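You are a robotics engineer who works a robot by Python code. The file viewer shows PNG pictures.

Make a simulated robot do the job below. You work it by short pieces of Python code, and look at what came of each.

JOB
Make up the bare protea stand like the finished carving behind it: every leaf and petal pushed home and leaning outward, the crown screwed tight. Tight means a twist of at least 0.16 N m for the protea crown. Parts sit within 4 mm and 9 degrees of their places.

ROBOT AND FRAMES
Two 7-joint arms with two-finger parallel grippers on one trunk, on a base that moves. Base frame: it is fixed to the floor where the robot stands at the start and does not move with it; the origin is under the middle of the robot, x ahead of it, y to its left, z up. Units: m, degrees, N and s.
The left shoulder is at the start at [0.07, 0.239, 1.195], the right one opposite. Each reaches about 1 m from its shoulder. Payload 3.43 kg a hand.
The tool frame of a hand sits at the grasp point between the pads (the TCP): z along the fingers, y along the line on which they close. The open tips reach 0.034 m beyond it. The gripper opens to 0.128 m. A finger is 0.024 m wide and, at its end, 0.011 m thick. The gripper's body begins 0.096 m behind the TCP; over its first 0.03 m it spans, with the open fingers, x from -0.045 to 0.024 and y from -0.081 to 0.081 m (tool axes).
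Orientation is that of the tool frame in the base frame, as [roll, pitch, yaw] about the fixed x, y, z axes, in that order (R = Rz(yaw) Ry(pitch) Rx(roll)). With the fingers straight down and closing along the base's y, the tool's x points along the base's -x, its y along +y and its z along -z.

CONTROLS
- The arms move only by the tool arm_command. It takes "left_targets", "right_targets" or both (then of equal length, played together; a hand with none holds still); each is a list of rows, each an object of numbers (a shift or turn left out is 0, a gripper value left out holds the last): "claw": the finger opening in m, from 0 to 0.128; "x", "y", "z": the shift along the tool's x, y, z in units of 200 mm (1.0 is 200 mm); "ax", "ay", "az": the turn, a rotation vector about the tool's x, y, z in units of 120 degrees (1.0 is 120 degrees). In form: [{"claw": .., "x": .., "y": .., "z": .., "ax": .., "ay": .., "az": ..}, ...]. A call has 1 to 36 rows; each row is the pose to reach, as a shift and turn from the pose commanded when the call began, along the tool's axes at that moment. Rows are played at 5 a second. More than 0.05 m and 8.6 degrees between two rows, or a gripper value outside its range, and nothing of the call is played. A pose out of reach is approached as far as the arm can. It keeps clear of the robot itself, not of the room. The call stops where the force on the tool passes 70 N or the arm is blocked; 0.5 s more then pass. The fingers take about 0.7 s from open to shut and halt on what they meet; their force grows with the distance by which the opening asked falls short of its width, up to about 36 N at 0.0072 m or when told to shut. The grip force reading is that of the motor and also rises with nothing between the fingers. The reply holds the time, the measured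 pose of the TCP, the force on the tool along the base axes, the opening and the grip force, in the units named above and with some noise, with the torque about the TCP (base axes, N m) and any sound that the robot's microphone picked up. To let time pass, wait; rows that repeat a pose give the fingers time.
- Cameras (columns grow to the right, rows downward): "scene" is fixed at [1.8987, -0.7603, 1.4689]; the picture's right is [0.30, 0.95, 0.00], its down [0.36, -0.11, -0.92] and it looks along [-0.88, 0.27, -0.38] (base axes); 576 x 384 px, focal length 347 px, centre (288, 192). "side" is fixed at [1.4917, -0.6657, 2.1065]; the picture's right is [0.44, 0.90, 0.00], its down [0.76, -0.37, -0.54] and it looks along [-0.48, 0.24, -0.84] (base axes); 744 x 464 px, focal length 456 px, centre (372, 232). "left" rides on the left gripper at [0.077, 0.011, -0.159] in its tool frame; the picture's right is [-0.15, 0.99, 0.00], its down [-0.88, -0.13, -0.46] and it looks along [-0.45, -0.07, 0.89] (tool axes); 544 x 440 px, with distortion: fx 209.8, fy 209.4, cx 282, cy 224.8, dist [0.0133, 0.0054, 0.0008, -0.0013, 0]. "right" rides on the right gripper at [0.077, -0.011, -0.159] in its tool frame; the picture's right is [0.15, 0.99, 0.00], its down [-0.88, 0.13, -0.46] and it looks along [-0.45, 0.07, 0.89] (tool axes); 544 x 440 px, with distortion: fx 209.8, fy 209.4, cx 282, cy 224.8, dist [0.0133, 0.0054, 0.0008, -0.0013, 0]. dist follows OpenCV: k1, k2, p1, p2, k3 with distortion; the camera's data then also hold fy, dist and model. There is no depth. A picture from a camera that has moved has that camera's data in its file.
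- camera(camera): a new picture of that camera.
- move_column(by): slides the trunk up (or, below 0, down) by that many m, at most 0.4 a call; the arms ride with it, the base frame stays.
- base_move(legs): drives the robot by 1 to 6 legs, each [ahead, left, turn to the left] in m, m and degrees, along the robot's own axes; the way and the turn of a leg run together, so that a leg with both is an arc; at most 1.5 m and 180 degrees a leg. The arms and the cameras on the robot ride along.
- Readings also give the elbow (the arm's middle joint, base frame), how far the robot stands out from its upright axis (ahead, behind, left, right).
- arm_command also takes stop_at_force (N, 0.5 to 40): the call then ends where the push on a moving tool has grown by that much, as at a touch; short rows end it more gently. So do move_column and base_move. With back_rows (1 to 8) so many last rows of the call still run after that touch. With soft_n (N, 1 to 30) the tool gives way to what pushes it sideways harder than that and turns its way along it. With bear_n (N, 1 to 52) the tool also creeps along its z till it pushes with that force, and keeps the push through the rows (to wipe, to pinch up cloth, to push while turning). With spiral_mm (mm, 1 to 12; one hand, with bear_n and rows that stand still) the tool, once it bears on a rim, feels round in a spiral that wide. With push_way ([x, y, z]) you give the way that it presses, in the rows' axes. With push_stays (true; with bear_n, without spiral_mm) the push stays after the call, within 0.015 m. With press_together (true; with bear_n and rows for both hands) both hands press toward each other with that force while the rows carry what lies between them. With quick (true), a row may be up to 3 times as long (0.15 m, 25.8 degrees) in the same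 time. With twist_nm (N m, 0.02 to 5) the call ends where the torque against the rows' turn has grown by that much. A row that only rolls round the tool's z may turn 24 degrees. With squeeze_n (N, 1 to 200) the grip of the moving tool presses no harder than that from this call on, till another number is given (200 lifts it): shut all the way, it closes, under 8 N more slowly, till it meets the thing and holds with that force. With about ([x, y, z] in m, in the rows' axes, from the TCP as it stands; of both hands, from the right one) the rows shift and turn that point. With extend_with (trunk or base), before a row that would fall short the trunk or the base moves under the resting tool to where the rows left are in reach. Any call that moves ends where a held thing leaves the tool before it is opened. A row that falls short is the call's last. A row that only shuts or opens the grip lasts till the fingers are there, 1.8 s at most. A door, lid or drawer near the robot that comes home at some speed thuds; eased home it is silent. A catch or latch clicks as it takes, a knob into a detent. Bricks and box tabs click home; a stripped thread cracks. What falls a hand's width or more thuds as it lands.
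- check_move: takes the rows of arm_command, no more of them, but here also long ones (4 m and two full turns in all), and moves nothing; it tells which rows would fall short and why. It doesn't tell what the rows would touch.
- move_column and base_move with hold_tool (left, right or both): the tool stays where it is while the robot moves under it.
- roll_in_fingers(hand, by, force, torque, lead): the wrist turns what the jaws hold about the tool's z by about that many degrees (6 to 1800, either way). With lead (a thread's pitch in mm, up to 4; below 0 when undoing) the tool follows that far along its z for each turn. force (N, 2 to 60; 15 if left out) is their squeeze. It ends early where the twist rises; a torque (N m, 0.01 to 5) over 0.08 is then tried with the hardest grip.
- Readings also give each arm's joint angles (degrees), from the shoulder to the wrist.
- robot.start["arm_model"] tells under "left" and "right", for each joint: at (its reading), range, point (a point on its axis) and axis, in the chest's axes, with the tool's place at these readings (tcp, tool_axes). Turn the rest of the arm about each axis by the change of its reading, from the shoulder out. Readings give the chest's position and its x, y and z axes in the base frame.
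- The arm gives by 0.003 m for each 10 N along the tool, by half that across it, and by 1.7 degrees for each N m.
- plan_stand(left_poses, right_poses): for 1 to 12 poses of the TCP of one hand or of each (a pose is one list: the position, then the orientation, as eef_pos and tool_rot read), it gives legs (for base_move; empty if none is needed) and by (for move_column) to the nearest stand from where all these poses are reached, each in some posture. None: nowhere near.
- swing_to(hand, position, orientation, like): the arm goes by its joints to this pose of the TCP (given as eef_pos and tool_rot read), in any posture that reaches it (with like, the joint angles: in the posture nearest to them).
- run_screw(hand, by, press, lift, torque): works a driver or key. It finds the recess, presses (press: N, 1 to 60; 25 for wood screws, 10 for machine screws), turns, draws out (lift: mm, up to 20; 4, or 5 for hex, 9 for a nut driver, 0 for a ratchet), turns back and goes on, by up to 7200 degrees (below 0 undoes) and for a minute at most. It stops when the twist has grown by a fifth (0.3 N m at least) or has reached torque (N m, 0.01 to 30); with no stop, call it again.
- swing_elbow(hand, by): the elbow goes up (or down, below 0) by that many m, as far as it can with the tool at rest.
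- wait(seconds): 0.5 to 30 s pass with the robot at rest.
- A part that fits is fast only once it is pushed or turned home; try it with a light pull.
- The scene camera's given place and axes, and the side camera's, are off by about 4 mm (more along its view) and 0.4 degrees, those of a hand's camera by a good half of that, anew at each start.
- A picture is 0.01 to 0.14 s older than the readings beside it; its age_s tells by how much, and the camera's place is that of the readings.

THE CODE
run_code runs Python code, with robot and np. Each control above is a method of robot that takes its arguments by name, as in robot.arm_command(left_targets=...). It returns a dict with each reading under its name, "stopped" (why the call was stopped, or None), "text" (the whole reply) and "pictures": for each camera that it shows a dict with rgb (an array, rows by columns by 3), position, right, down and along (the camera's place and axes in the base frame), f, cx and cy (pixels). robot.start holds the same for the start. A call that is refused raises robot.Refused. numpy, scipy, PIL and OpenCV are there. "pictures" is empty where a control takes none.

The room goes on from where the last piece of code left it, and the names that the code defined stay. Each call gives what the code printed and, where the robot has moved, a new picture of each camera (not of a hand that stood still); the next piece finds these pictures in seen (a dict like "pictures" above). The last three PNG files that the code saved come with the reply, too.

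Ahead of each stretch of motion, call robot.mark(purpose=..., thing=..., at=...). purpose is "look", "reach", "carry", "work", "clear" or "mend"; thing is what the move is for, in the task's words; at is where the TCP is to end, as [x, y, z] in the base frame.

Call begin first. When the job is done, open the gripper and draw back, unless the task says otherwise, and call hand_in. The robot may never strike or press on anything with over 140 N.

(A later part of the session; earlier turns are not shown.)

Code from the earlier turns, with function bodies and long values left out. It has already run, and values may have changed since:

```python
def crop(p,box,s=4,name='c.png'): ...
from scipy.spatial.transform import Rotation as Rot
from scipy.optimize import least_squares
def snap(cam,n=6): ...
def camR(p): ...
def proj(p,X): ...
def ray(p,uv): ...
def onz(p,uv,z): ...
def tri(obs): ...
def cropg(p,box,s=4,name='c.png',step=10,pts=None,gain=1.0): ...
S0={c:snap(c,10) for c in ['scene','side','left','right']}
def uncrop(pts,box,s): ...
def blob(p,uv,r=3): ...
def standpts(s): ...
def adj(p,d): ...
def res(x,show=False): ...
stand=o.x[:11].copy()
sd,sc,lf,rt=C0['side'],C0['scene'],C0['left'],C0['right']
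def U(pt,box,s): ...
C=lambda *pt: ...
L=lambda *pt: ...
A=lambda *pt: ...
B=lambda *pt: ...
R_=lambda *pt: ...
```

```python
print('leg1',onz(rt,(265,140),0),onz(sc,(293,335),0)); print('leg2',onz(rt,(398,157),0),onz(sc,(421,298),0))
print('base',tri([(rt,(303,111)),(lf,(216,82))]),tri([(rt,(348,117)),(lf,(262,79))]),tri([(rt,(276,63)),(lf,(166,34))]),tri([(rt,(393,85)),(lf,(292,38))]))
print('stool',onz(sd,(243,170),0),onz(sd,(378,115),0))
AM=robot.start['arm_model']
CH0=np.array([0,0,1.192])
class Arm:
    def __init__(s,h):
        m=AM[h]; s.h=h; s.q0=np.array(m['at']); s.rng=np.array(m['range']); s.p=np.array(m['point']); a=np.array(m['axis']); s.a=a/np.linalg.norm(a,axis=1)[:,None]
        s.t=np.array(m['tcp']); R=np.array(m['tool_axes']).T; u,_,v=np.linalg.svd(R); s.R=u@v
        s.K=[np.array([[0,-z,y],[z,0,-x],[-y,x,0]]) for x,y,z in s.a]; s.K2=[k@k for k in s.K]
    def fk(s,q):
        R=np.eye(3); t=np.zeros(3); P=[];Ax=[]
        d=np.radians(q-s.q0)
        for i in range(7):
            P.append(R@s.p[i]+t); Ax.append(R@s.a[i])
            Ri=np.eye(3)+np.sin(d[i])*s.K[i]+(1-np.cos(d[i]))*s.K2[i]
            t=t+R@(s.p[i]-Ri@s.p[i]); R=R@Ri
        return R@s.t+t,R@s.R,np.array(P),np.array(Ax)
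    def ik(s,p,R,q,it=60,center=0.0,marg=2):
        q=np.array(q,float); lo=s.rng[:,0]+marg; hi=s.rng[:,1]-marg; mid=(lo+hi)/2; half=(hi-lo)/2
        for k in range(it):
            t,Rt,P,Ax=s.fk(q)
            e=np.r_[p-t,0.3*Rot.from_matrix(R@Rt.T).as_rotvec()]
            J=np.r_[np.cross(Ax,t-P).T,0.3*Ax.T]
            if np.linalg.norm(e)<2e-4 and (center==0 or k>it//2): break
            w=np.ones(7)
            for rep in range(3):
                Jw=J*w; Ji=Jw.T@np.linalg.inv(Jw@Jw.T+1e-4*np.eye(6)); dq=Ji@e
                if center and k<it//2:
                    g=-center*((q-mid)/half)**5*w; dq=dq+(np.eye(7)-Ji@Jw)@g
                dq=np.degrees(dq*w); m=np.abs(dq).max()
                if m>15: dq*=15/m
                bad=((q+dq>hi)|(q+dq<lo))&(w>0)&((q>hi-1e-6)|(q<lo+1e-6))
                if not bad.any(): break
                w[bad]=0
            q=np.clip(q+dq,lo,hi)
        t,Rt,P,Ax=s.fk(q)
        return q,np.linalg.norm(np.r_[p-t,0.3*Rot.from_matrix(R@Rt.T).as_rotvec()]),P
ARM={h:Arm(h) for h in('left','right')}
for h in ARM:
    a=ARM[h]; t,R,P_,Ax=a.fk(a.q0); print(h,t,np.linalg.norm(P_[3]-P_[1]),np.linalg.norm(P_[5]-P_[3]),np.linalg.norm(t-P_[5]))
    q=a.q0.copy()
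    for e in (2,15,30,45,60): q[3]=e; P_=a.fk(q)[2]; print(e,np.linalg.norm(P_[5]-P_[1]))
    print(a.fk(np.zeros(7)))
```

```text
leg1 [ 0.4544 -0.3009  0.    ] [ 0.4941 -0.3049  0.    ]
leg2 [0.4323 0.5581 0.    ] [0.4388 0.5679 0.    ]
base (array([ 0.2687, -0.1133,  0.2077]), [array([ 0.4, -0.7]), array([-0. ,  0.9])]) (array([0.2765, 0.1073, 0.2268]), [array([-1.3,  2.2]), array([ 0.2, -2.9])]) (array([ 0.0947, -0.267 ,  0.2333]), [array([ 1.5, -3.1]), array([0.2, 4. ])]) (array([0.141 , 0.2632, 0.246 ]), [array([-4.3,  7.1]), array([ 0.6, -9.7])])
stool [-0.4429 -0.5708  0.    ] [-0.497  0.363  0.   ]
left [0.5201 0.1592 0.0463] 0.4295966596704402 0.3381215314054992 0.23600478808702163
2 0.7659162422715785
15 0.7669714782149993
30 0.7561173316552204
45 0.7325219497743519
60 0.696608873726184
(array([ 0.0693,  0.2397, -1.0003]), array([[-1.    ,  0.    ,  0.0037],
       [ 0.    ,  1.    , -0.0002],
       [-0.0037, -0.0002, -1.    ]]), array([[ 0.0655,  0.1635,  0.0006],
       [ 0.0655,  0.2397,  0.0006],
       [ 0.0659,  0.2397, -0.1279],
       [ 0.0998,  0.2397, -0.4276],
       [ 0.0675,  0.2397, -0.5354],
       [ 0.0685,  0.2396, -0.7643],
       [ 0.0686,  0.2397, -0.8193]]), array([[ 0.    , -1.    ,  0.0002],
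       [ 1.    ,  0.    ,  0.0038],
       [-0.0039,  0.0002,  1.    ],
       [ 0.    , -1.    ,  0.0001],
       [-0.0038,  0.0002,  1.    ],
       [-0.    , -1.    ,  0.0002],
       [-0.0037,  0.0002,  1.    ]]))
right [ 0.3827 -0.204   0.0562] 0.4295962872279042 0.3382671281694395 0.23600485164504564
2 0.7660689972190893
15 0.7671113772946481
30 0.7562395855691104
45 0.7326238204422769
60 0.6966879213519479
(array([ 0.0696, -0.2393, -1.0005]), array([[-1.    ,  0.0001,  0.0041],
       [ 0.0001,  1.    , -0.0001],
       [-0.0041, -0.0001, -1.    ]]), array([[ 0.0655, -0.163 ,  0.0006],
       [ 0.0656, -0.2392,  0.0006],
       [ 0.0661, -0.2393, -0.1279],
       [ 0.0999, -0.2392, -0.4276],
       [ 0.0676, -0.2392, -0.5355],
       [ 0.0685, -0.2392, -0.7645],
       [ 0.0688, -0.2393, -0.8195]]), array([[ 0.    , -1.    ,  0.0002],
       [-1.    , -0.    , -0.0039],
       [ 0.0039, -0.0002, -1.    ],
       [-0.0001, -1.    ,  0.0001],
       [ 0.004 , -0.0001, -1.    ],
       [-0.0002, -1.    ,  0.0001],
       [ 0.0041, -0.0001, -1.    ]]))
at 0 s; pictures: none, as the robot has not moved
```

```python
def Rz(a): return Rot.from_euler('z',a,degrees=True).as_matrix()
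def dirv(a): return np.array([np.cos(np.radians(a)),np.sin(np.radians(a)),0])
UP=np.array([0,0,1.])
def toolR(alpha,tilt,phi_rel):
    # alpha: lean azimuth of the part; tilt: tool leans back toward alpha; phi_rel: azimuth of tool x relative to alpha
    x=dirv(alpha+phi_rel); z=-UP; R=np.c_[x,np.cross(z,x),z]
    return Rot.from_rotvec(np.radians(tilt)*np.cross(UP,dirv(alpha))).as_matrix()@R
SC=np.array([stand[0],stand[1],0])
def feas(h,st,p,R,seeds=None):
    bx,by,hd,cz=st; Rb=Rz(hd); pc=Rb.T@(p-np.array([bx,by,cz])); Rc=Rb.T@R
    a=ARM[h]; best=None
    for q in seeds or [[80,40,-60,60,-30,60,0],[80,70,-90,60,0,80,100],[80,70,-90,60,0,80,-100],[60,20,-20,70,0,-60,0]]:
        q,e,P=a.ik(pc,Rc,q,center=0.15)
        if e<1e-3:
            m=np.min(np.minimum(q-a.rng[:,0],a.rng[:,1]-q))
            if best is None or m>best[0]: best=(m,q,Rb@P[3]+[bx,by,cz])
    return best
posesR={'leafA':(np.array([.69,-.85,.89]),toolR(184,15,180)),'leafB':(np.array([.685,-.77,.89]),toolR(184,15,180)),'crown':(np.array([.862,-.732,.88]),toolR(184,0,180)),
'pinkfar+':(np.array([1.04,-.848,.925]),toolR(184,10,-90)),'pinkfar-':(np.array([1.04,-.848,.925]),toolR(184,10,90))}
for a in (228,318): posesR[f'leaf{a}']=(SC+.125*dirv(a)+[0,0,.91],toolR(a,15,180))
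for a in range(26,360,45): posesR[f'pink{a}']=(SC+.062*dirv(a)+[0,0,1.15],toolR(a,10,-90 if a<184 else 90))
for st in [(.30,-.74,0,1.30),(.30,-.70,-15,1.33),(.26,-.70,-25,1.33)]:
    print(st)
    for k,(p,R) in posesR.items():
        b=feas('left',st,p,R); print(' ',k,None if b is None else (round(b[0]),b[1].round(),b[2].round(2)))
print(robot.plan_stand(left_poses=[list(p)+list(Rot.from_matrix(R).as_euler('xyz',degrees=True)) for k,(p,R) in posesR.items() if k not in('leafB','crown','pink206')]))
print(robot.plan_stand(right_poses=[list(p)+list(Rot.from_matrix(R).as_euler('xyz',degrees=True)) for k,(p,R) in posesR.items() if k not in('leafB','crown','pink206')]))
```

```text
(0.3, -0.74, 0, 1.3)
  leafA (21, array([  72.,   -2., -105.,  114.,   55.,  -93.,  -56.]), array([ 0.77, -0.55,  1.16]))
  leafB (19, array([  72.,    8., -106.,  125.,   52.,  -94.,  -55.]), array([ 0.77, -0.47,  1.16]))
  crown (38, array([  80.,   15., -105.,   93., -101.,   73.,   85.]), array([ 0.78, -0.42,  1.22]))
  pinkfar+ (13, array([ 73., -10., -78.,  42.,  59., -82., -34.]), array([ 0.76, -0.61,  1.18]))
  pinkfar- (13, array([ 77., -10., -89.,  42.,  71., -77., 148.]), array([ 0.77, -0.61,  1.21]))
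  leaf228 (19, array([ -9., 118., -68., 125.,   9., -20., -41.]), array([ 0.4 , -0.11,  1.47]))
  leaf318 (26, array([  6.,  81., -22.,  98.,  71., -89., -30.]), array([ 0.4 , -0.08,  1.23]))
  pink26 (22, array([ 101.,   27.,   87.,   75., -109.,  -93.,   13.]), array([ 0.73, -0.28,  1.37]))
  pink71 (20, array([ 106.,   36.,   89.,   69., -111.,  -95.,   56.]), array([ 0.68, -0.22,  1.39]))
  pink116 (30, array([ 47., 113., -59.,  78., -63.,  85.,  -6.]), array([ 0.27, -0.09,  1.41]))
  pink161 (28, array([ 72., 119., -72.,  95., -75.,  85.,  48.]), array([ 0.2 , -0.11,  1.36]))
  pink206 (32, array([110.,  25.,  85., 111., -96., -83., -21.]), array([ 0.71, -0.29,  1.43]))
  pink251 (28, array([ 58., 118., -61., 116., -86.,  81., -17.]), array([ 0.22, -0.11,  1.41]))
  pink296 (24, array([ 44., 109., -46., 108., -86.,  91.,  30.]), array([ 0.3 , -0.09,  1.4 ]))
  pink341 (29, array([  12.,  111.,  -26.,   91.,  106.,  -86., -116.]), array([ 0.37, -0.1 ,  1.44]))
(0.3, -0.7, -15, 1.33)
  leafA (27, array([  76.,    4., -113.,  115.,   56.,  -87.,  -42.]), array([ 0.82, -0.6 ,  1.21]))
  leafB (17, array([  66.,   16., -106.,  127.,   47.,  -97.,  -47.]), array([ 0.82, -0.5 ,  1.15]))
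  crown (43, array([  76.,   28., -104.,  100., -107.,   72.,   95.]), array([ 0.84, -0.41,  1.23]))
  pinkfar+ (30, array([  85.,    7., -112.,   58.,   88.,  -65.,  -16.]), array([ 0.84, -0.58,  1.28]))
  pinkfar- (31, array([  79.,    8., -100.,   58., -103.,   72.,  -17.]), array([ 0.84, -0.57,  1.25]))
  leaf228 (17, array([  40.,  120., -121.,  127.,    5.,  -25.,  -48.]), array([ 0.39, -0.08,  1.46]))
  leaf318 (15, array([ -46.,   58.,   41.,  106.,   58., -100.,  -34.]), array([ 0.39, -0.09,  1.17]))
  pink26 (26, array([ 53., 121., -73.,  87., -70.,  86., -83.]), array([ 0.38, -0.08,  1.45]))
  pink71 (24, array([ 67., 123., -80.,  80., -69.,  90., -47.]), array([ 0.34, -0.07,  1.42]))
  pink116 (15, array([ 71., 132., -84.,  86., -67.,  83.,  -6.]), array([ 0.27, -0.09,  1.42]))
  pink161 (5, array([ 78., 142., -84., 102., -74.,  80.,  45.]), array([ 0.2 , -0.12,  1.4 ]))
  pink206 (27, array([112.,  45.,  79., 117., -93., -84., -32.]), array([ 0.76, -0.24,  1.44]))
  pink251 (8, array([ 78., 139., -80., 124., -91.,  84., -18.]), array([ 0.22, -0.11,  1.4 ]))
  pink296 (17, array([ 61., 130., -74., 117., -86.,  81.,  31.]), array([ 0.31, -0.09,  1.46]))
  pink341 (24, array([ 55., 123., -71., 102., -78.,  85.,  67.]), array([ 0.36, -0.08,  1.46]))
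(0.26, -0.7, -25, 1.33)
  leafA (26, array([  77.,   16., -113.,  118.,   56.,  -85.,  -41.]), array([ 0.83, -0.6 ,  1.23]))
  leafB (15, array([  63.,   29., -100.,  129.,   46.,  -98.,  -49.]), array([ 0.81, -0.49,  1.15]))
  crown (42, array([  74.,   41., -101.,  102., -107.,   72.,   93.]), array([ 0.83, -0.42,  1.23]))
  pinkfar+ (34, array([  85.,   20., -113.,   61.,   88.,  -64.,  -16.]), array([ 0.84, -0.58,  1.29]))
  pinkfar- (44, array([  79.,   21.,  -99.,   61., -103.,   71.,  -17.]), array([ 0.84, -0.57,  1.25]))
  leaf228 (14, array([  52.,  129., -133.,  122.,   14.,  -21.,  -58.]), array([ 0.38, -0.1 ,  1.46]))
  leaf318 (15, array([  56.,  110., -106.,  101.,  -95.,   55.,  157.]), array([ 0.5 , -0.09,  1.39]))
  pink26 (24, array([ 100.,   55.,   82.,   81., -106.,  -91.,    5.]), array([ 0.77, -0.27,  1.38]))
  pink71 (17, array([ 66., 130., -87.,  73., -64.,  87., -53.]), array([ 0.36, -0.1 ,  1.43]))
  pink116 (11, array([  40.,  136., -103.,   80.,  -28.,   62.,  -31.]), array([ 0.38, -0.14,  1.55]))
  pink161 (16, array([  -8.,  131., -118.,   96.,   48.,   56.,  -48.]), array([ 0.58, -0.21,  1.59]))
  pink206 (27, array([111.,  56.,  74., 112., -91., -88., -29.]), array([ 0.75, -0.25,  1.42]))
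  pink251 (2, array([ 99., 145., -80., 119., -99., 103., -23.]), array([ 0.24, -0.12,  1.28]))
  pink296 (9, array([ 64., 138., -81., 113., -85.,  79.,  27.]), array([ 0.31, -0.12,  1.46]))
  pink341 (16, array([ 59., 131., -80.,  97., -76.,  83.,  62.]), array([ 0.37, -0.11,  1.47]))
{'stopped': None, 'text': 'legs: [[0.45, -0.675, 0.0], [0.0, 0.0, -15.0]]\nby: 0.1', 'legs': [[0.45, -0.675, 0.0], [0.0, 0.0, -15.0]], 'by': 0.1, 'pictures': {}}
{'stopped': None, 'text': 'legs: [[0.3, -0.6, 0.0], [0.0, 0.0, 90.0]]\nby: 0.1', 'legs': [[0.3, -0.6, 0.0], [0.0, 0.0, 90.0]], 'by': 0.1, 'pictures': {}}
at 0 s; pictures: scene, side
```

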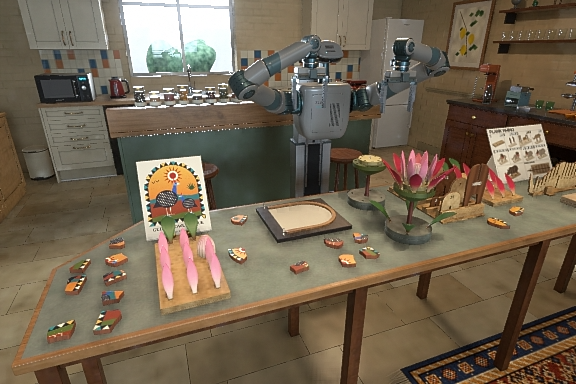

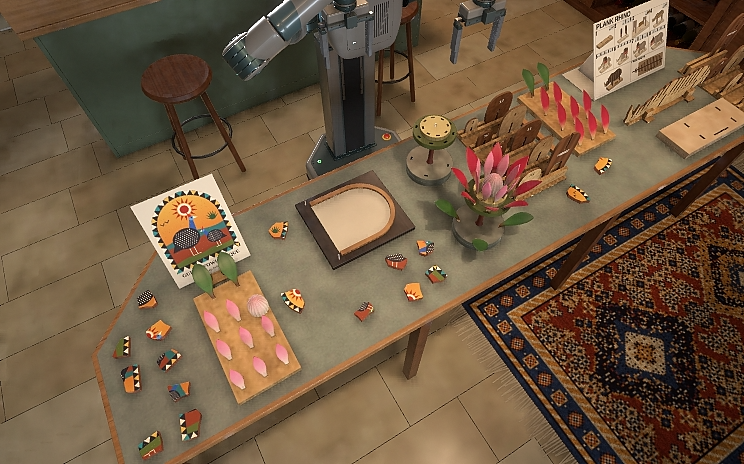

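```python
print('planks',tri([(sd,(508,91)),(lf,(400,123))]),tri([(sd,(522,104)),(lf,(390,168))]),tri([(sd,(476,118)),(lf,(318,136))]))
print('chest',tri([(sd,(350,58)),(sc,(312,138))]))
R0=np.diag([1.,-1,-1])
def ori(o):
    # o = (phi, tx, ty): phi azimuth of tool x; hand leans back by tx toward tool x side and ty toward the left of it
    return Rz(o[0])@Rot.from_rotvec(np.radians([-o[2],o[1],0])).as_matrix()@R0
def eul(R): return Rot.from_matrix(R).as_euler('xyz',degrees=True)
def meas(r,h='left'): return np.array(r[h+'_eef_pos']),Rot.from_euler('xyz',r[h+'_tool_rot'],degrees=True).as_matrix()
def unori(R,phi0):
    f=lambda o:Rot.from_matrix(ori(o).T@R).as_rotvec()
    ph=np.degrees(np.arctan2(R[1,0],R[0,0])); ph=phi0+(ph-phi0+180)%360-180
    return least_squares(f,[ph,0,0]).x
CMD={h:dict(p=np.array(robot.start[h+'_eef_pos']),o=np.array([180.,0,0]),c=0.128) for h in('left','right')}
LAST=robot.start; LOG=[]
def rows_from(h,ps,os,cs):
    p0=CMD[h]['p']; Rs=ori(CMD[h]['o']); rows=[]; prev=np.zeros(3)
    for p,o,c in zip(ps,os,cs):
        d=Rs.T@(p-p0)/0.2; rv=Rot.from_matrix(Rs.T@ori(o)).as_rotvec(); n=np.linalg.norm(rv)
        if n>1e-6:
            cand=[rv,rv*(n-2*np.pi)/n]; rv=min(cand,key=lambda v:np.linalg.norm(v-prev))
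        prev=rv; a=np.degrees(rv)/120
        rows.append(dict(x=float(d[0]),y=float(d[1]),z=float(d[2]),ax=float(a[0]),ay=float(a[1]),az=float(a[2]),claw=float(c)))
    return rows
def plan(h,wps,v=0.044,w=8.0,blend=0.5,ease=2.5,nmin=2):
    # wps: list of (p,o,claw); corners are rounded; returns dense rows
    K=[np.r_[CMD[h]['p'],CMD[h]['o'],CMD[h]['c']]]
    for p,o,c in wps: K.append(np.r_[p,K[-1][3:6] if o is None else o,K[-1][6] if c is None else c])
    K=np.array(K)
    cost=lambda a,b:max(np.linalg.norm(a[:3]-b[:3])/v,np.linalg.norm(a[3:6]-b[3:6])/w,1e-6)
    D=[K[0]]
    for i in range(1,len(K)-1):
        la,lb=np.linalg.norm(K[i,:3]-K[i-1,:3]),np.linalg.norm(K[i+1,:3]-K[i,:3])
        ca,cb=cost(K[i-1],K[i]),cost(K[i],K[i+1]); m=min(ca,cb,4)*blend
        a=K[i]+(K[i-1]-K[i])*min(.5,m/ca); b=K[i]+(K[i+1]-K[i])*min(.5,m/cb)
        for t in np.linspace(0,1,15): D.append((1-t)**2*a+2*t*(1-t)*K[i]+t*t*b)
    D.append(K[-1]); D=np.array(D)
    s=np.r_[0,np.cumsum([cost(D[i],D[i+1]) for i in range(len(D)-1)])]
    n=max(nmin,int(np.ceil(s[-1]+ease)))
    vel=np.minimum(1,np.minimum(np.arange(1,n+1),np.arange(n,0,-1))/(ease+1.)) if ease else np.ones(n)
    while vel.sum()<s[-1]:
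        n+=1; vel=np.minimum(1,np.minimum(np.arange(1,n+1),np.arange(n,0,-1))/(ease+1.))
    u=np.cumsum(vel)/vel.sum()*s[-1]
    return np.array([np.interp(u,s,D[:,j]) for j in range(7)]).T
def show(r,h='left'):
    print('t',r.get('time'),'stop:',r['stopped'],'| p',r[h+'_eef_pos'],'o',unori(meas(r,h)[1],CMD[h]['o'][0]).round(2),'F',r[h+'_force'],'T',r[h+'_wrist_torque'],'w',r[h+'_grip_width'],'g',r[h+'_grasp_force'],'\n   q',r[h+'_joint angles'],'elbow',r[h+'_elbow'])
    extra=[l for l in r['text'].split('\n') if not l.startswith(('time','left_','right_','trunk','robot x','stands','chest'))]
    if extra: print('   ',extra)
def play(h,T,quiet=False,**kw):
    global LAST
    for i in range(0,len(T),36):
        t=T[i:i+36]; r=robot.arm_command(**{h+'_targets':rows_from(h,t[:,:3],t[:,3:6],t[:,6])},**kw); LAST=r; LOG.append(r)
        if r['stopped']:
            p,R=meas(r,h); CMD[h]=dict(p=p,o=unori(R,t[-1,3]),c=t[-1,6]); break
        CMD[h]=dict(p=t[-1,:3].copy(),o=t[-1,3:6].copy(),c=t[-1,6])
    if not quiet: show(r,h)
    return r
def check(h,T):
    idx=np.unique(np.linspace(0,len(T)-1,min(36,len(T))).round().astype(int)); t=T[idx]
    return robot.check_move(**{h+'_targets':rows_from(h,t[:,:3],t[:,3:6],t[:,6])})['text']
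print(ori([364,-15,0]).round(3),toolR(184,15,180).round(3))
T=plan('left',[([0.42,0.52,1.14],[335,-12,0],0.065),([0.375,0.578,1.02],[363,-15,0],0.06)])
print(len(T),check('left',T))
```

```text
planks (array([0.4981, 0.3956, 0.943 ]), [array([-0.1,  0. ]), array([0.2, 0.1])]) (array([0.584 , 0.3874, 0.9492]), [array([-1.7,  0.7]), array([3. , 0.9])]) (array([0.5079, 0.2531, 0.8762]), [array([-2. ,  0.1]), array([2.8, 1.5])])
chest (array([ 0.1461, -0.0897,  1.015 ]), [array([ 0.2, -0. ]), array([-0.2,  0. ])])
[[ 0.964  0.07   0.258]
 [ 0.067 -0.998  0.018]
 [ 0.259  0.    -0.966]] [[ 0.964  0.07   0.258]
 [ 0.067 -0.998  0.018]
 [ 0.259 -0.    -0.966]]
26 every row is in reach
at 0 s; pictures: scene, side
```

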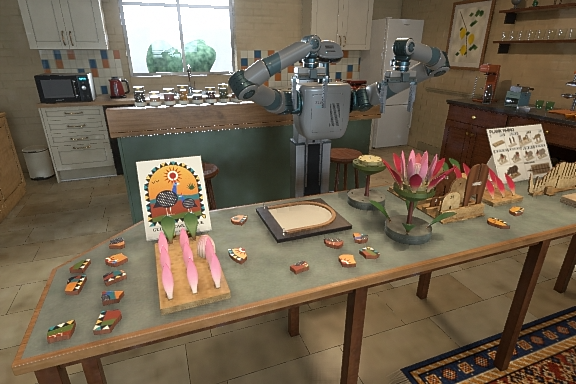

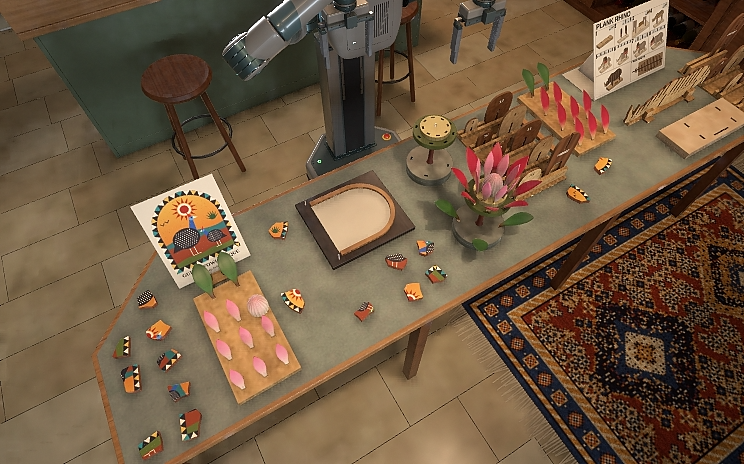

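```python
VIEWS=[]
def view(tag,n=4,h='left'):
    p=snap(h,n); p['tag']=tag; p['tcp']=meas(LAST,h); p['w']=LAST[h+'_grip_width']; VIEWS.append(p); return p
robot.mark(purpose='reach',thing='leaf',at=[0.405,0.579,0.875])
T=plan('left',[([0.41,0.47,1.07],[330,-12,0],0.07)])
r=play('left',T); v1=view('L1 way')
T=plan('left',[([0.382,0.578,0.965],[363,-15,0],0.06)])
r=play('left',T); v2=view('L1 hover')
print(v2['rd']['text'])
cropg(v1,(0,0,544,300),2.5,'a.png',step=20,gain=1.2)
cropg(v2,(120,0,440,300),4,'b.png',step=20,gain=1.2)
```

```text
t 6.0 stop: None | p [0.4089, 0.4688, 1.0703] o [329.92 -12.    -0.2 ] F [-0.2, -0.8, 0.4] T [0.02, -0.01, 0.0] w 0.0699 g 0.0 
   q [130.7, 91.2, -110.0, 128.3, -79.6, 94.8, 8.6] elbow [0.0944, 0.6699, 1.2017]
    ["left joints allow a turn about the tool's z of: [180.0, -160.0]"]
t 8.1 stop: None | p [0.3816, 0.5792, 0.9655] o [363.05 -14.9    0.39] F [0.2, -0.2, 0.0] T [-0.01, -0.01, 0.03] w 0.0599 g 0.1 
   q [128.1, 107.6, -117.6, 125.3, -99.3, 89.7, 22.4] elbow [-0.0014, 0.6547, 1.1193]
    ["left joints allow a turn about the tool's z of: [190.0, -150.0]"]
taken
at 8 s; pictures: scene, left, side, a.png, b.png
```

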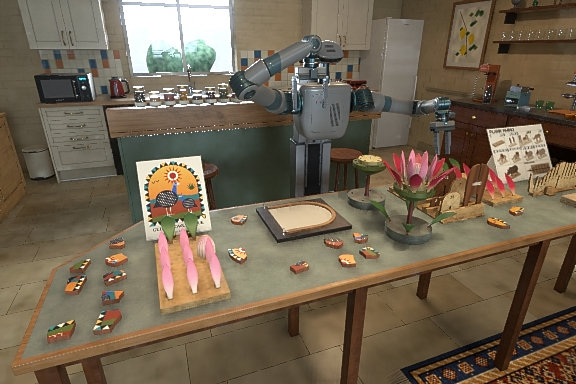

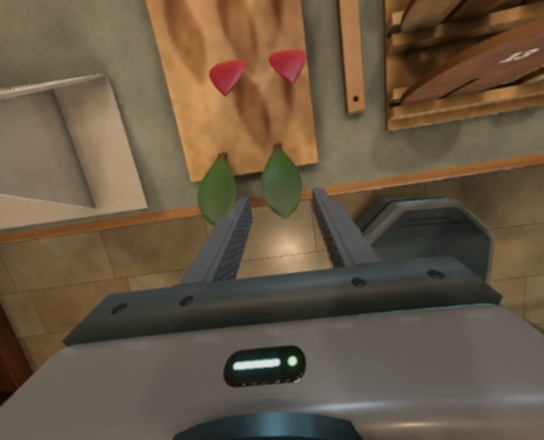

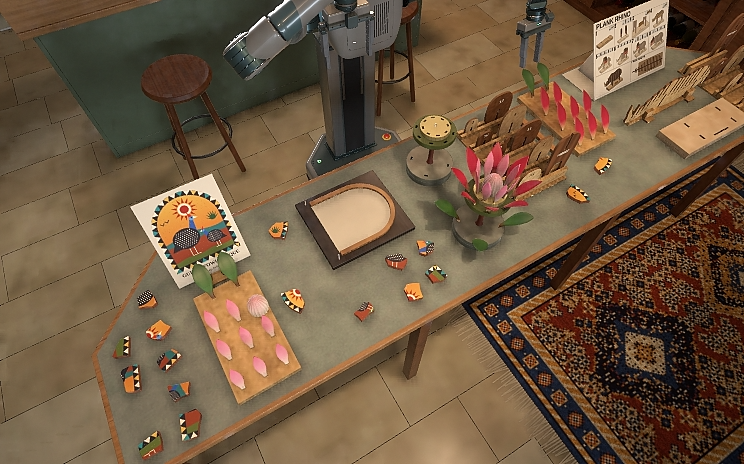

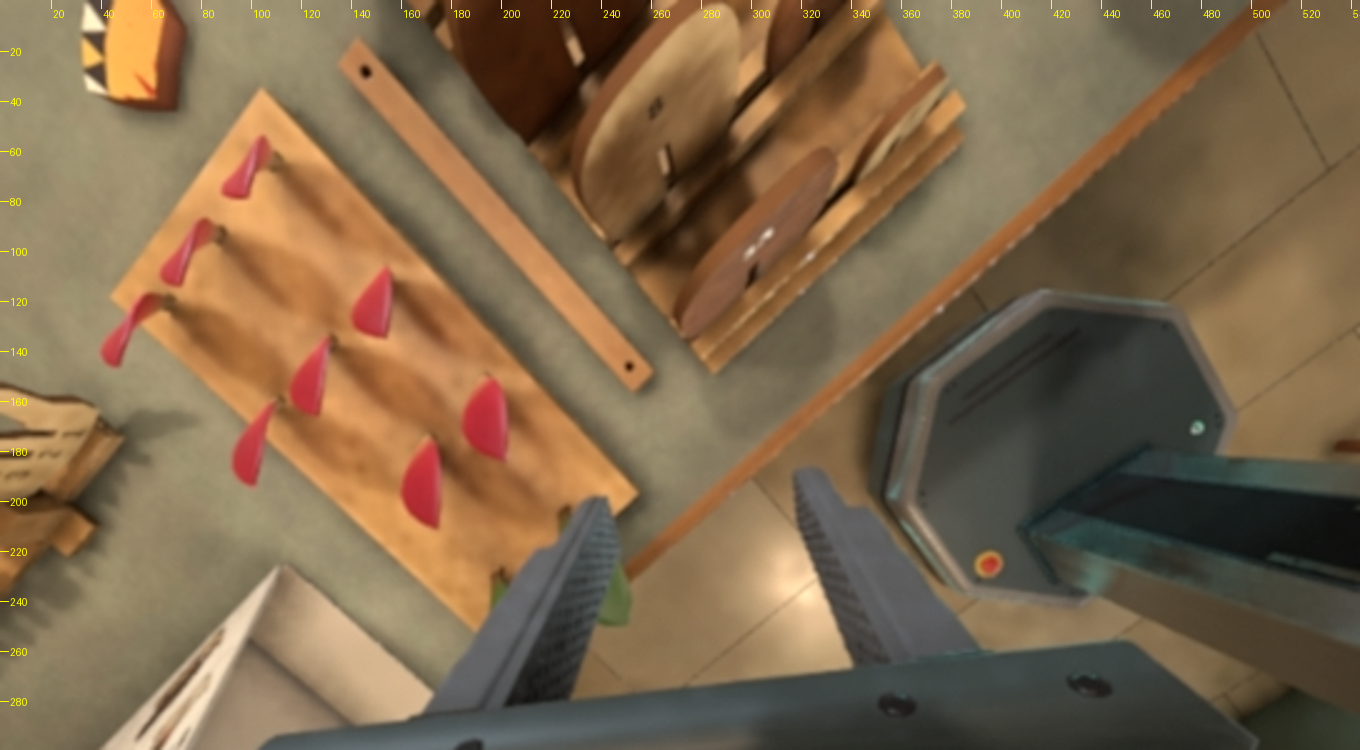

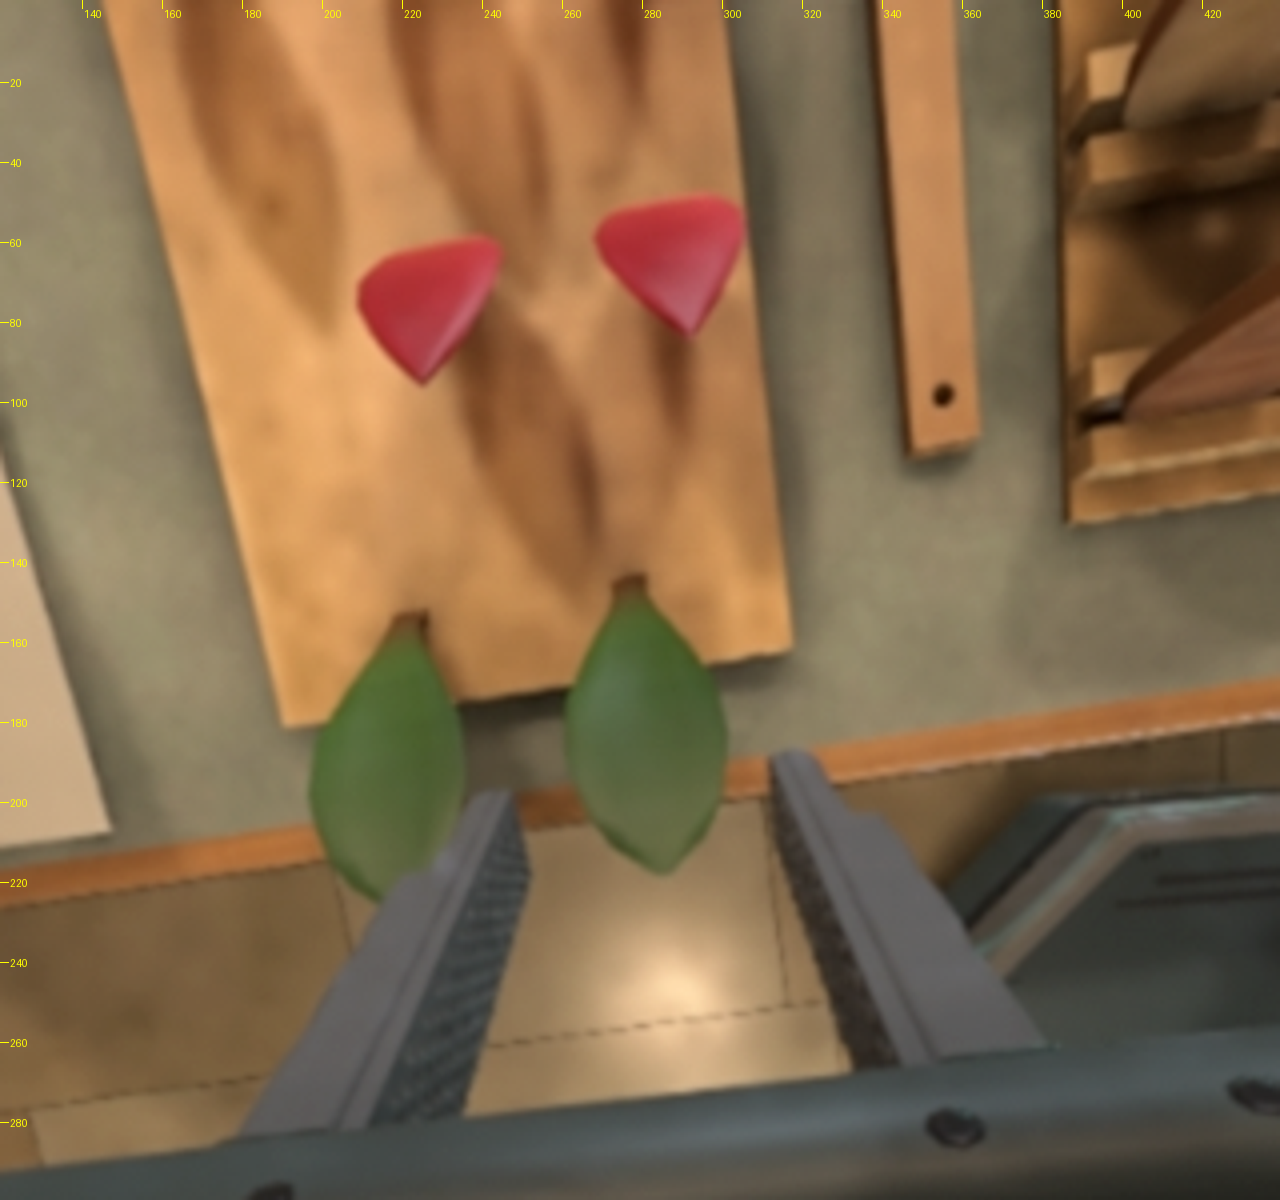

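```python
ps=[robot.camera(camera='left')['pictures']['left'] for i in range(12)]
print(np.array([np.r_[p['position'],p['right'],p['along']] for p in ps]))
p,R=meas(LAST); print(R.T@(ps[0]['position']-p), camR(ps[0])@R)
for q in (v1,S0['left']):
    p,R=q.get('tcp',meas(robot.start)); print(R.T@(q['position']-p), camR(q)@R)
cropg(v2,(190,130,330,230),9,'b.png',step=10,gain=1.4)
cropg(v1,(170,180,270,265),12,'a.png',step=10,gain=1.4)
cropg(S0['left'],(440,10,544,110),11,'c.png',step=10,gain=1.6)
```

```text
[[ 0.4152  0.5698  1.1389 -0.0873 -0.9956 -0.0336 -0.2115  0.0515 -0.976 ]
 [ 0.4152  0.5698  1.1389 -0.0873 -0.9956 -0.0336 -0.2115  0.0515 -0.976 ]
 [ 0.4152  0.5698  1.1389 -0.0873 -0.9956 -0.0336 -0.2115  0.0515 -0.976 ]
 [ 0.4152  0.5698  1.1389 -0.0873 -0.9956 -0.0336 -0.2115  0.0515 -0.976 ]
 [ 0.4152  0.5698  1.1389 -0.0873 -0.9956 -0.0336 -0.2115  0.0515 -0.976 ]
 [ 0.4152  0.5698  1.1389 -0.0873 -0.9956 -0.0336 -0.2115  0.0515 -0.976 ]
 [ 0.4152  0.5698  1.1389 -0.0873 -0.9956 -0.0336 -0.2115  0.0515 -0.976 ]
 [ 0.4152  0.5698  1.1389 -0.0873 -0.9956 -0.0336 -0.2115  0.0515 -0.976 ]
 [ 0.4152  0.5698  1.1389 -0.0873 -0.9956 -0.0336 -0.2115  0.0515 -0.976 ]
 [ 0.4152  0.5698  1.1389 -0.0873 -0.9956 -0.0336 -0.2115  0.0515 -0.976 ]
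 [ 0.4152  0.5698  1.1389 -0.0873 -0.9956 -0.0336 -0.2115  0.0515 -0.976 ]
 [ 0.4152  0.5698  1.1389 -0.0873 -0.9956 -0.0336 -0.2115  0.0515 -0.976 ]]
[ 0.0765  0.0123 -0.159 ] [[-0.1449  0.9894  0.0031]
 [-0.88   -0.1274 -0.4576]
 [-0.4523 -0.0691  0.8892]]
[ 0.0775  0.0112 -0.161 ] [[-0.1459  0.9893 -0.0024]
 [-0.8807 -0.131  -0.4553]
 [-0.4507 -0.0643  0.8903]]
[ 0.0761  0.0095 -0.1584] [[-0.1478  0.989  -0.0004]
 [-0.8803 -0.1317 -0.4558]
 [-0.4509 -0.067   0.8901]]
at 8 s; pictures: b.png, a.png, c.png
```

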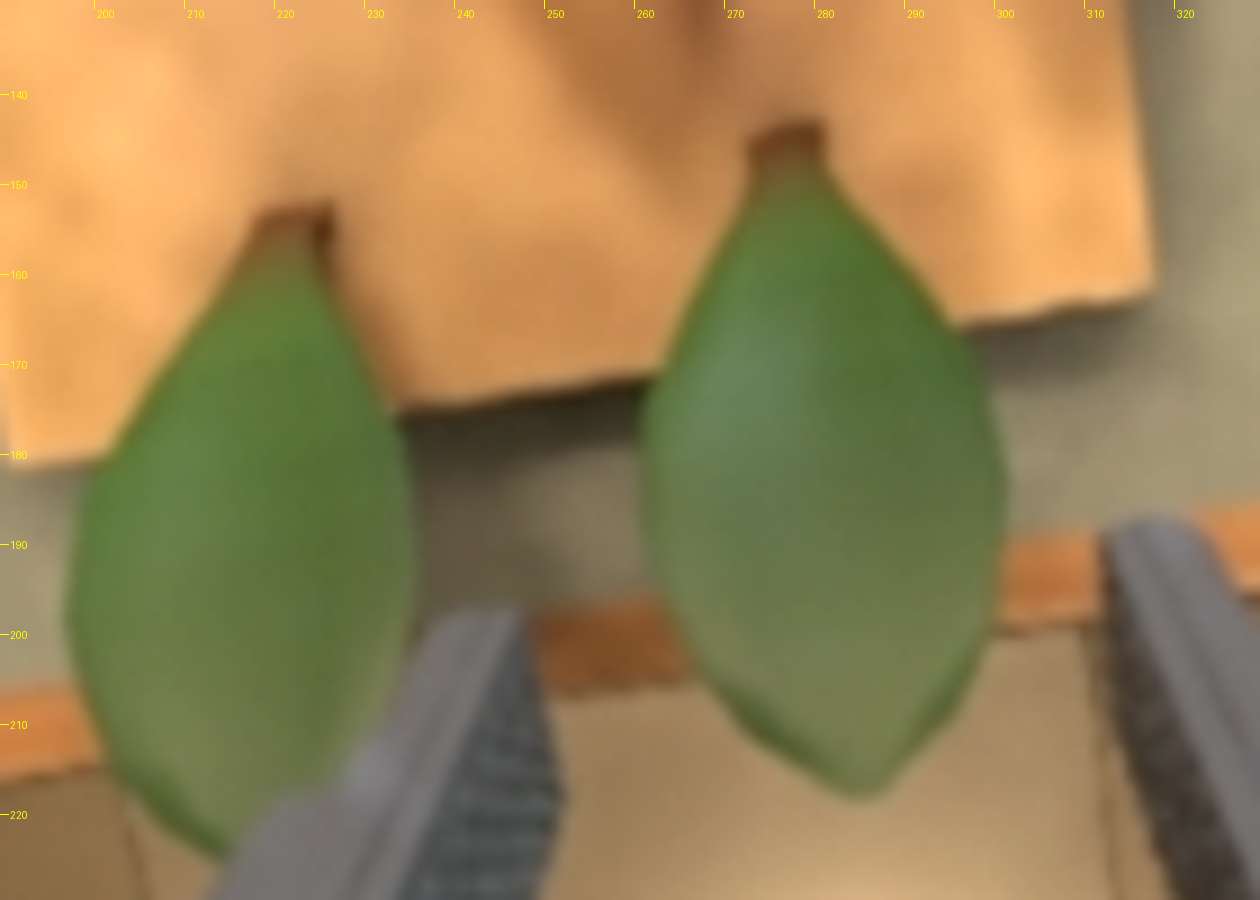

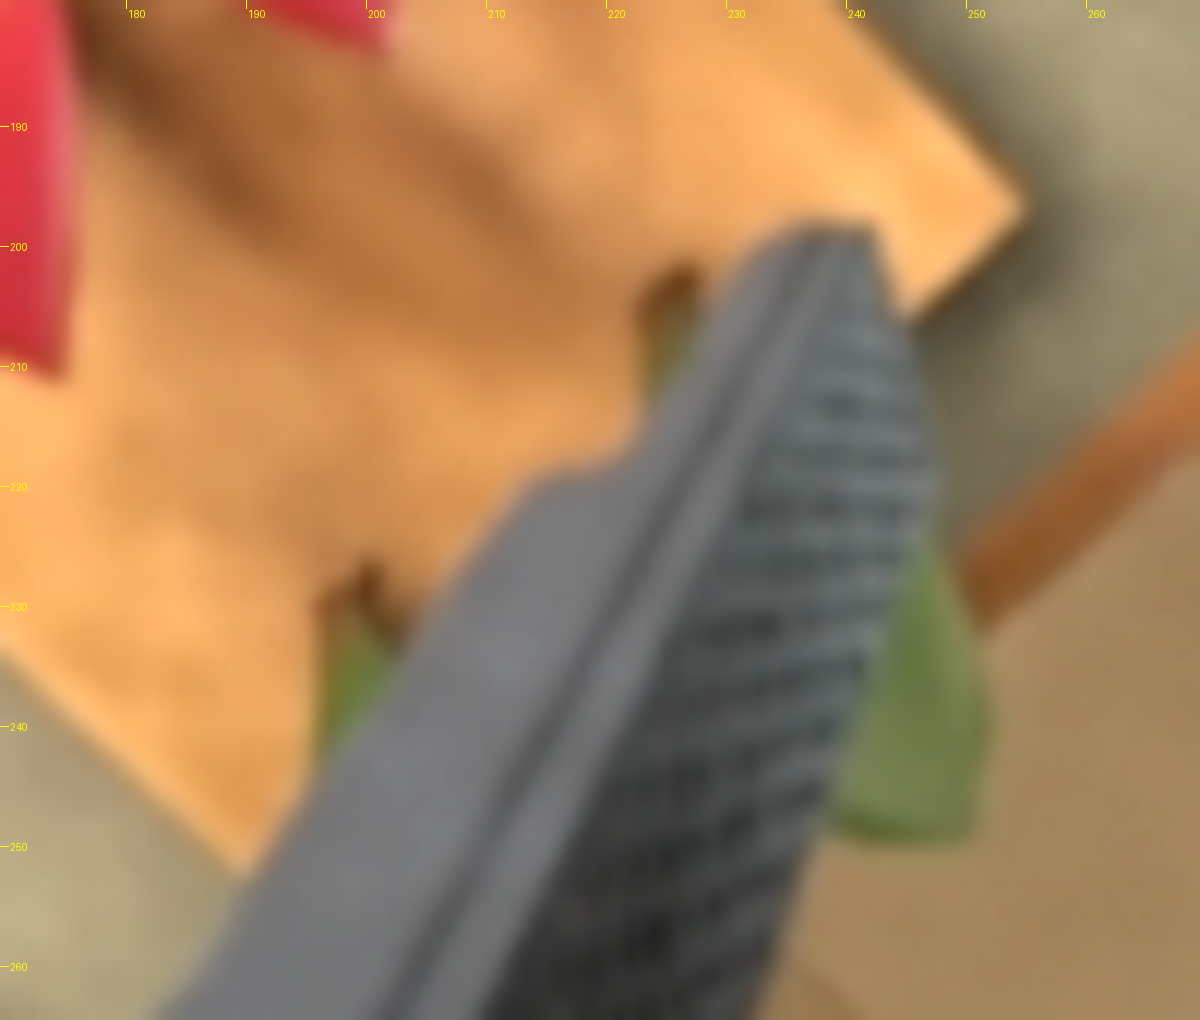

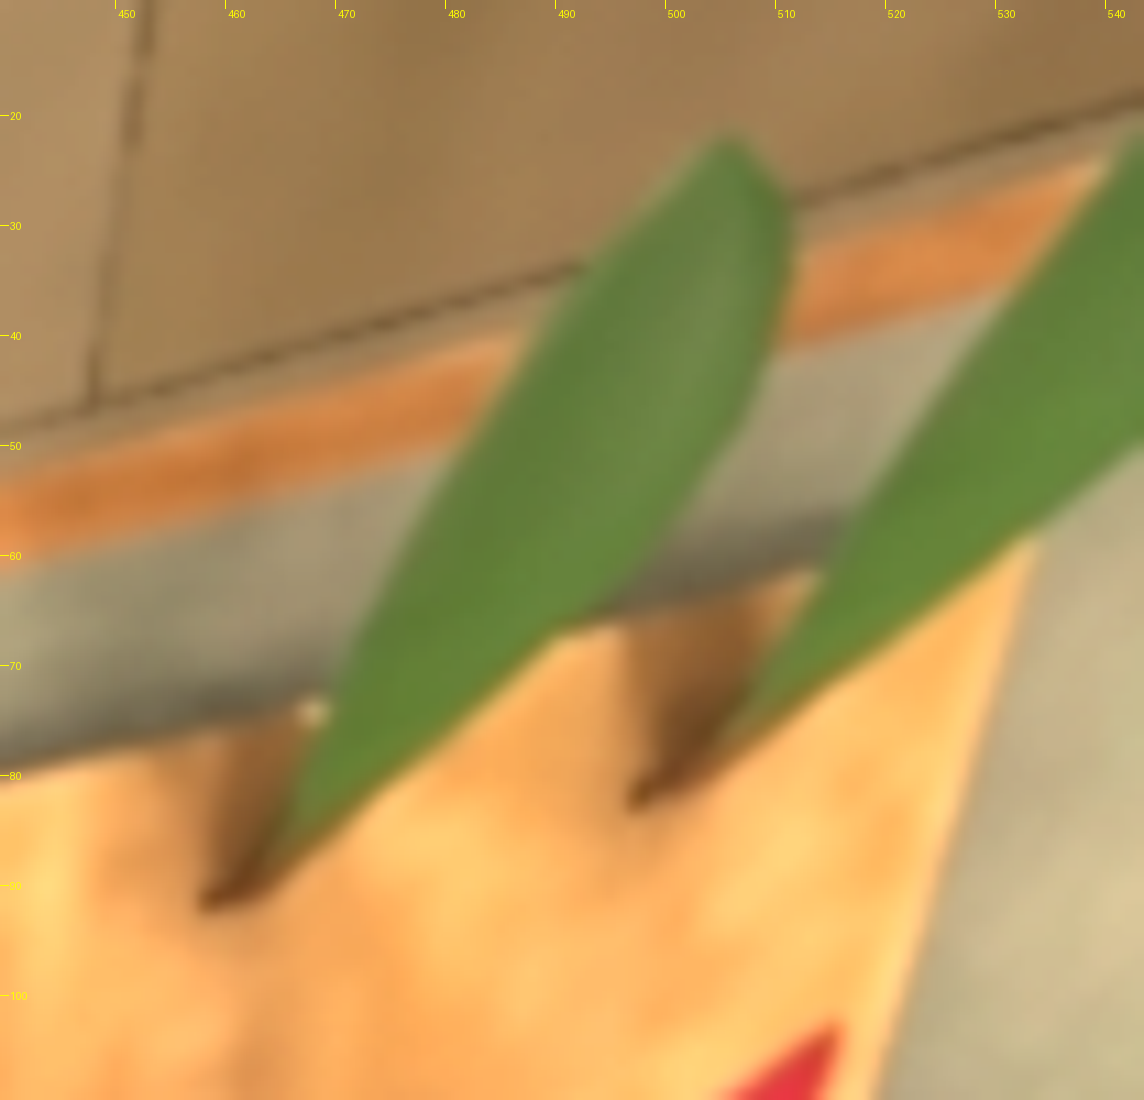

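```python
Mp=np.array([0.077,0.011,-0.159])
MR=camR(S0['left'])@np.diag([-1.,1,-1]); print(MR)
def tcp_from_cam(p,MR=MR): 
    R=camR(p).T@MR; return p['position']-R@Mp,R
for q,c in ((S0['left'],None),(v1,[0.41,0.47,1.07]),(v2,[0.382,0.578,0.965])):
    p,R=tcp_from_cam(q); print(p,unori(R,300),c)
for r in LOG:
    print(list(r['pictures']))
    if 'left' in r['pictures']:
        p,R=tcp_from_cam(r['pictures']['left']); print(p,unori(R,300))
p,R=tcp_from_cam(seen['left']) if 'left' in seen else (None,None); print(p)
print(LOG[-1]['text'])
a=ARM['left']
for r in [robot.start]+LOG:
    t,R,_,_=a.fk(np.array(r['left_joint angles'])); A=np.array(r['chest axes']).T; print(r['chest position'],r['robot x, y, heading'],r['chest position']+A@t,r['left_eef_pos'])
```

```text
[[-0.1478  0.989  -0.0001]
 [-0.8811 -0.1317 -0.4543]
 [-0.4493 -0.067   0.8909]]
[0.5307 0.1583 1.2363] [180.   0.   0.] None
[0.4084 0.4683 1.0723] [330.0167 -11.9188  -0.0576] [0.41, 0.47, 1.07]
[0.3806 0.5782 0.9655] [363.2403 -14.7179   0.223 ] [0.382, 0.578, 0.965]
[]
[]
[0.3806 0.5782 0.9655]
time: 8.1
left_eef_pos: [0.3816, 0.5792, 0.9655]
left_tool_rot: [179.6, -14.9, 3.1]
left_force: [0.2, -0.2, 0.0]
left_wrist_torque: [-0.01, -0.01, 0.03]
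left_grip_width: 0.0599
left_grasp_force: 0.1
left_joint angles: [128.1, 107.6, -117.6, 125.3, -99.3, 89.7, 22.4]
left_elbow: [-0.0014, 0.6547, 1.1193]
right_eef_pos: [0.3931, -0.2039, 1.247]
right_tool_rot: [-180.0, -0.2, 180.0]
right_force: [0.1, -0.5, -0.6]
right_wrist_torque: [-0.01, 0.03, -0.02]
right_grip_width: 0.1282
right_grasp_force: 0.0
right_joint angles: [109.5, 41.4, -59.9, 122.3, -51.2, 115.2, -85.9]
right_elbow: [0.3851, -0.4997, 1.3237]
left joints allow a turn about the tool's z of: [190.0, -150.0]
trunk travel left (down, up): [-0.675, 0.265]
robot x, y, heading: [-0.0004, -0.0047, -0.0]
stands out: [0.475, 0.299, 0.731, 0.582]
chest position: [0.0027, 0.0014, 1.1922]
chest axes: [[1.0, 0.0, -0.0025], [0.0, 1.0, -0.0011], [0.0025, 0.0011, 1.0]]
[0.0045, -0.0003, 1.1949] [-0.0004, -0.0047, -0.0] [0.5251 0.1587 1.2394] [0.5295, 0.1598, 1.2368]
[0.002, 0.0013, 1.1947] [-0.0004, -0.0047, -0.0] [0.4033 0.4688 1.0727] [0.4089, 0.4688, 1.0703]
[0.0027, 0.0014, 1.1922] [-0.0004, -0.0047, -0.0] [0.3778 0.579  0.9668] [0.3816, 0.5792, 0.9655]
at 8 s; pictures: none, as the robot has not moved
```

```python
V2=lambda *pt:(v2,U(pt,(190,130),9)); V1=lambda *pt:(v1,U(pt,(170,180),12)); V0=lambda *pt:(lf,U(pt,(440,10),11))
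C=lambda *pt:(sd,U(pt,(505,55),9))
print('root1',tri([V2(785,135),V1(670,285),V0(225,900),C(245,378)]))
print('root2',tri([V2(293,218),V1(345,590),V0(650,793),C(378,316)]))
print('tip1',tri([V2(862,797),V1(972,838),V0(730,132),C(168,127)]))
print('corner',tri([V2(1155,293),V1(1030,206),(lf,U((183,362),(400,10),5)),C(113,382)]))
print('corner2',tri([V2(10,470),(lf,U((668,240),(400,10),5)),C(440,235)]))
c1=onz(v1,U((262,88),(0,0),2.5),0.821); c2=onz(v1,U((110,297),(0,0),2.5),0.821); c3=onz(v1,V1(1030,206)[1],0.821); print(c1,c2,c3,np.degrees(np.arctan2(*(c1-c3)[1::-1])))
# blade model
def blade(par,n=40):
    x0,y0,z0,al,a0,a1,Lb,W,sm,pw=par
    s=np.linspace(0,1,n); ang=np.radians(a0+(a1-a0)*s)
    r=np.r_[0,np.cumsum(np.sin((ang[1:]+ang[:-1])/2))]*Lb/(n-1); h=np.r_[0,np.cumsum(np.cos((ang[1:]+ang[:-1])/2))]*Lb/(n-1)
    c=np.array([x0,y0,z0])+r[:,None]*dirv(al)+h[:,None]*UP
    k=np.log(.5)/np.log(sm); w=W/2*np.clip(np.sin(np.pi*s**k),0,1)**pw; w=np.maximum(w,0.0045*(1-s))
    t=dirv(al+90); return c,c+w[:,None]*t,c-w[:,None]*t
out={'v2':(v2,uncrop([(748,175),(700,275),(662,370),(640,440),(643,530),(668,620),(700,685),(760,750),(862,797),(935,745),(985,655),(1005,560),(1007,480),(980,380),(945,310),(890,235),(830,170)],(190,130),9)),
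 'v0':(lf,uncrop([(285,830),(325,715),(385,585),(460,440),(545,315),(640,210),(730,132),(790,210),(793,290),(760,385),(700,490),(620,580),(520,665),(400,770),(320,840)],(440,10),11)),
 'sd':(sd,uncrop([(168,127),(153,165),(165,215),(200,280),(232,335),(258,330),(262,260),(258,205),(235,160),(200,133)],(505,55),9))}
def segd(P,q):
    a=P[:-1];b=P[1:];d=b-a;t=np.clip(((q-a)*d).sum(1)/np.maximum((d*d).sum(1),1e-12),0,1); return np.min(np.linalg.norm(a+t[:,None]*d-q,axis=1))
root=tri([V2(785,135),V1(670,285),V0(225,900),C(245,378)])[0]; tip=tri([V2(862,797),V1(972,838),V0(730,132),C(168,127)])[0]
def f(x):
    c,e1,e2=blade(x[:10]); r=[]
    for j,(k,(p,pts)) in enumerate(out.items()):
        Pp=proj(p,np.r_[e1,e2[::-1]])+x[10+2*j:12+2*j]
        r+=[segd(Pp,q) for q in pts]
    return np.r_[r,(c[0]-root)*1e3,(c[-1]-tip)*1e3,x[10:]*1.5]
o=least_squares(f,np.r_[root,183,35,65,.12,.048,.65,.8,np.zeros(6)],x_scale=np.r_[[1e-3]*3,1,3,3,1e-3,1e-3,.02,.05,np.ones(6)]); print(o.x,np.abs(o.fun).mean())
leafpar=o.x[:10]; c,e1,e2=blade(leafpar); w=np.linalg.norm(e1-e2,axis=1)
print(np.c_[c,w][::3])
```

```text
root1 (array([0.4638, 0.5825, 0.8183]), [array([1. , 0.7]), array([0.6, 0.1]), array([-0.9, -0.1]), array([ 1.1, -0.2])])
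root2 (array([0.4584, 0.6626, 0.8194]), [array([1.4, 0.4]), array([ 1.4, -0.4]), array([ 0.4, -0.5]), array([ 1.3, -0.2])])
tip1 (array([0.3699, 0.5788, 0.8922]), [array([-0.5, -0.2]), array([0. , 0.1]), array([-1.8,  0.8]), array([ 0.2, -0.4])])
corner (array([0.4361, 0.5262, 0.8166]), [array([-0.1, -0.6]), array([0.2, 0.3]), array([-1. , -0.2]), array([ 0.5, -0.2])])
corner2 (array([0.4252, 0.7181, 0.819 ]), [array([-0. , -1.2]), array([ 0.9, -1.3]), array([-0. ,  0.1])])
[0.798  0.5487 0.821 ] [0.7866 0.7394 0.821 ] [0.4369 0.5252 0.821 ] 3.7246620296673916
[  0.4639   0.5828   0.8183 182.4692  21.3871  82.1652   0.1261   0.0493   0.6741   0.6446   0.0012  -0.1158   0.6021  -0.0891  -0.796    0.396 ] 0.3341738313125901
[[0.4639 0.5828 0.8183 0.009 ]
 [0.46   0.5827 0.8272 0.0083]
 [0.4554 0.5825 0.8358 0.0123]
 [0.4501 0.5822 0.8439 0.0194]
 [0.4442 0.582  0.8516 0.0266]
 [0.4377 0.5817 0.8587 0.0336]
 [0.4306 0.5814 0.8653 0.0399]
 [0.4229 0.5811 0.8713 0.0451]
 [0.4149 0.5807 0.8767 0.0484]
 [0.4064 0.5803 0.8814 0.0492]
 [0.3975 0.58   0.8853 0.0466]
 [0.3884 0.5796 0.8886 0.0397]
 [0.379  0.5792 0.8911 0.0273]
 [0.3695 0.5788 0.8928 0.    ]]
at 8 s; pictures: none, as the robot has not moved
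```

```python
def toolcam(Mp_=None,MR_=None):
    q={k:v2[k] for k in('f','fy','cx','cy','dist')}; q['position']=Mp if Mp_ is None else Mp_; q['right'],q['down'],q['along']=MR if MR_ is None else MR_; return q
TC=toolcam()
print(proj(TC,np.array([[.012,-.03,.034],[.012,.03,.034],[-.012,-.03,.034]])),U((520,613),(190,130),9),U((1102,535),(190,130),9),U((565,795),(190,130),9))
def go(h,p,o=None,c=None,v=0.03,**kw):
    return play(h,plan(h,[(p,o,c)],v=v,ease=1.5),**kw)
g=np.array([0.4065,0.5803,0.8915])
r=go('left',g,[363,-15,0],0.06,v=0.025); v3=view('L1 pre')
cropg(v3,(200,110,360,270),7,'a.png',step=10,gain=1.3,pts=np.r_[proj(TC,np.array([[0,y,.012] for y in(-.03,-.0245,0,.0245,.03)]))])
```

```text
[[250.0985 199.1015]
 [311.7683 190.326 ]
 [255.1796 221.0308]] [247.2778 197.6111] [311.9444 188.9444] [252.2778 217.8333]
t 9.6 stop: None | p [0.4058, 0.5803, 0.8917] o [363.16 -14.6    0.29] F [-0.9, -0.2, -0.5] T [0.01, 0.05, 0.0] w 0.0599 g 0.0 
   q [117.1, 103.0, -123.7, 121.3, -104.7, 73.2, 24.4] elbow [0.0175, 0.6602, 1.1453]
    ["left joints allow a turn about the tool's z of: [190.0, -150.0]"]
at 10 s; pictures: scene, left, side, a.png
```

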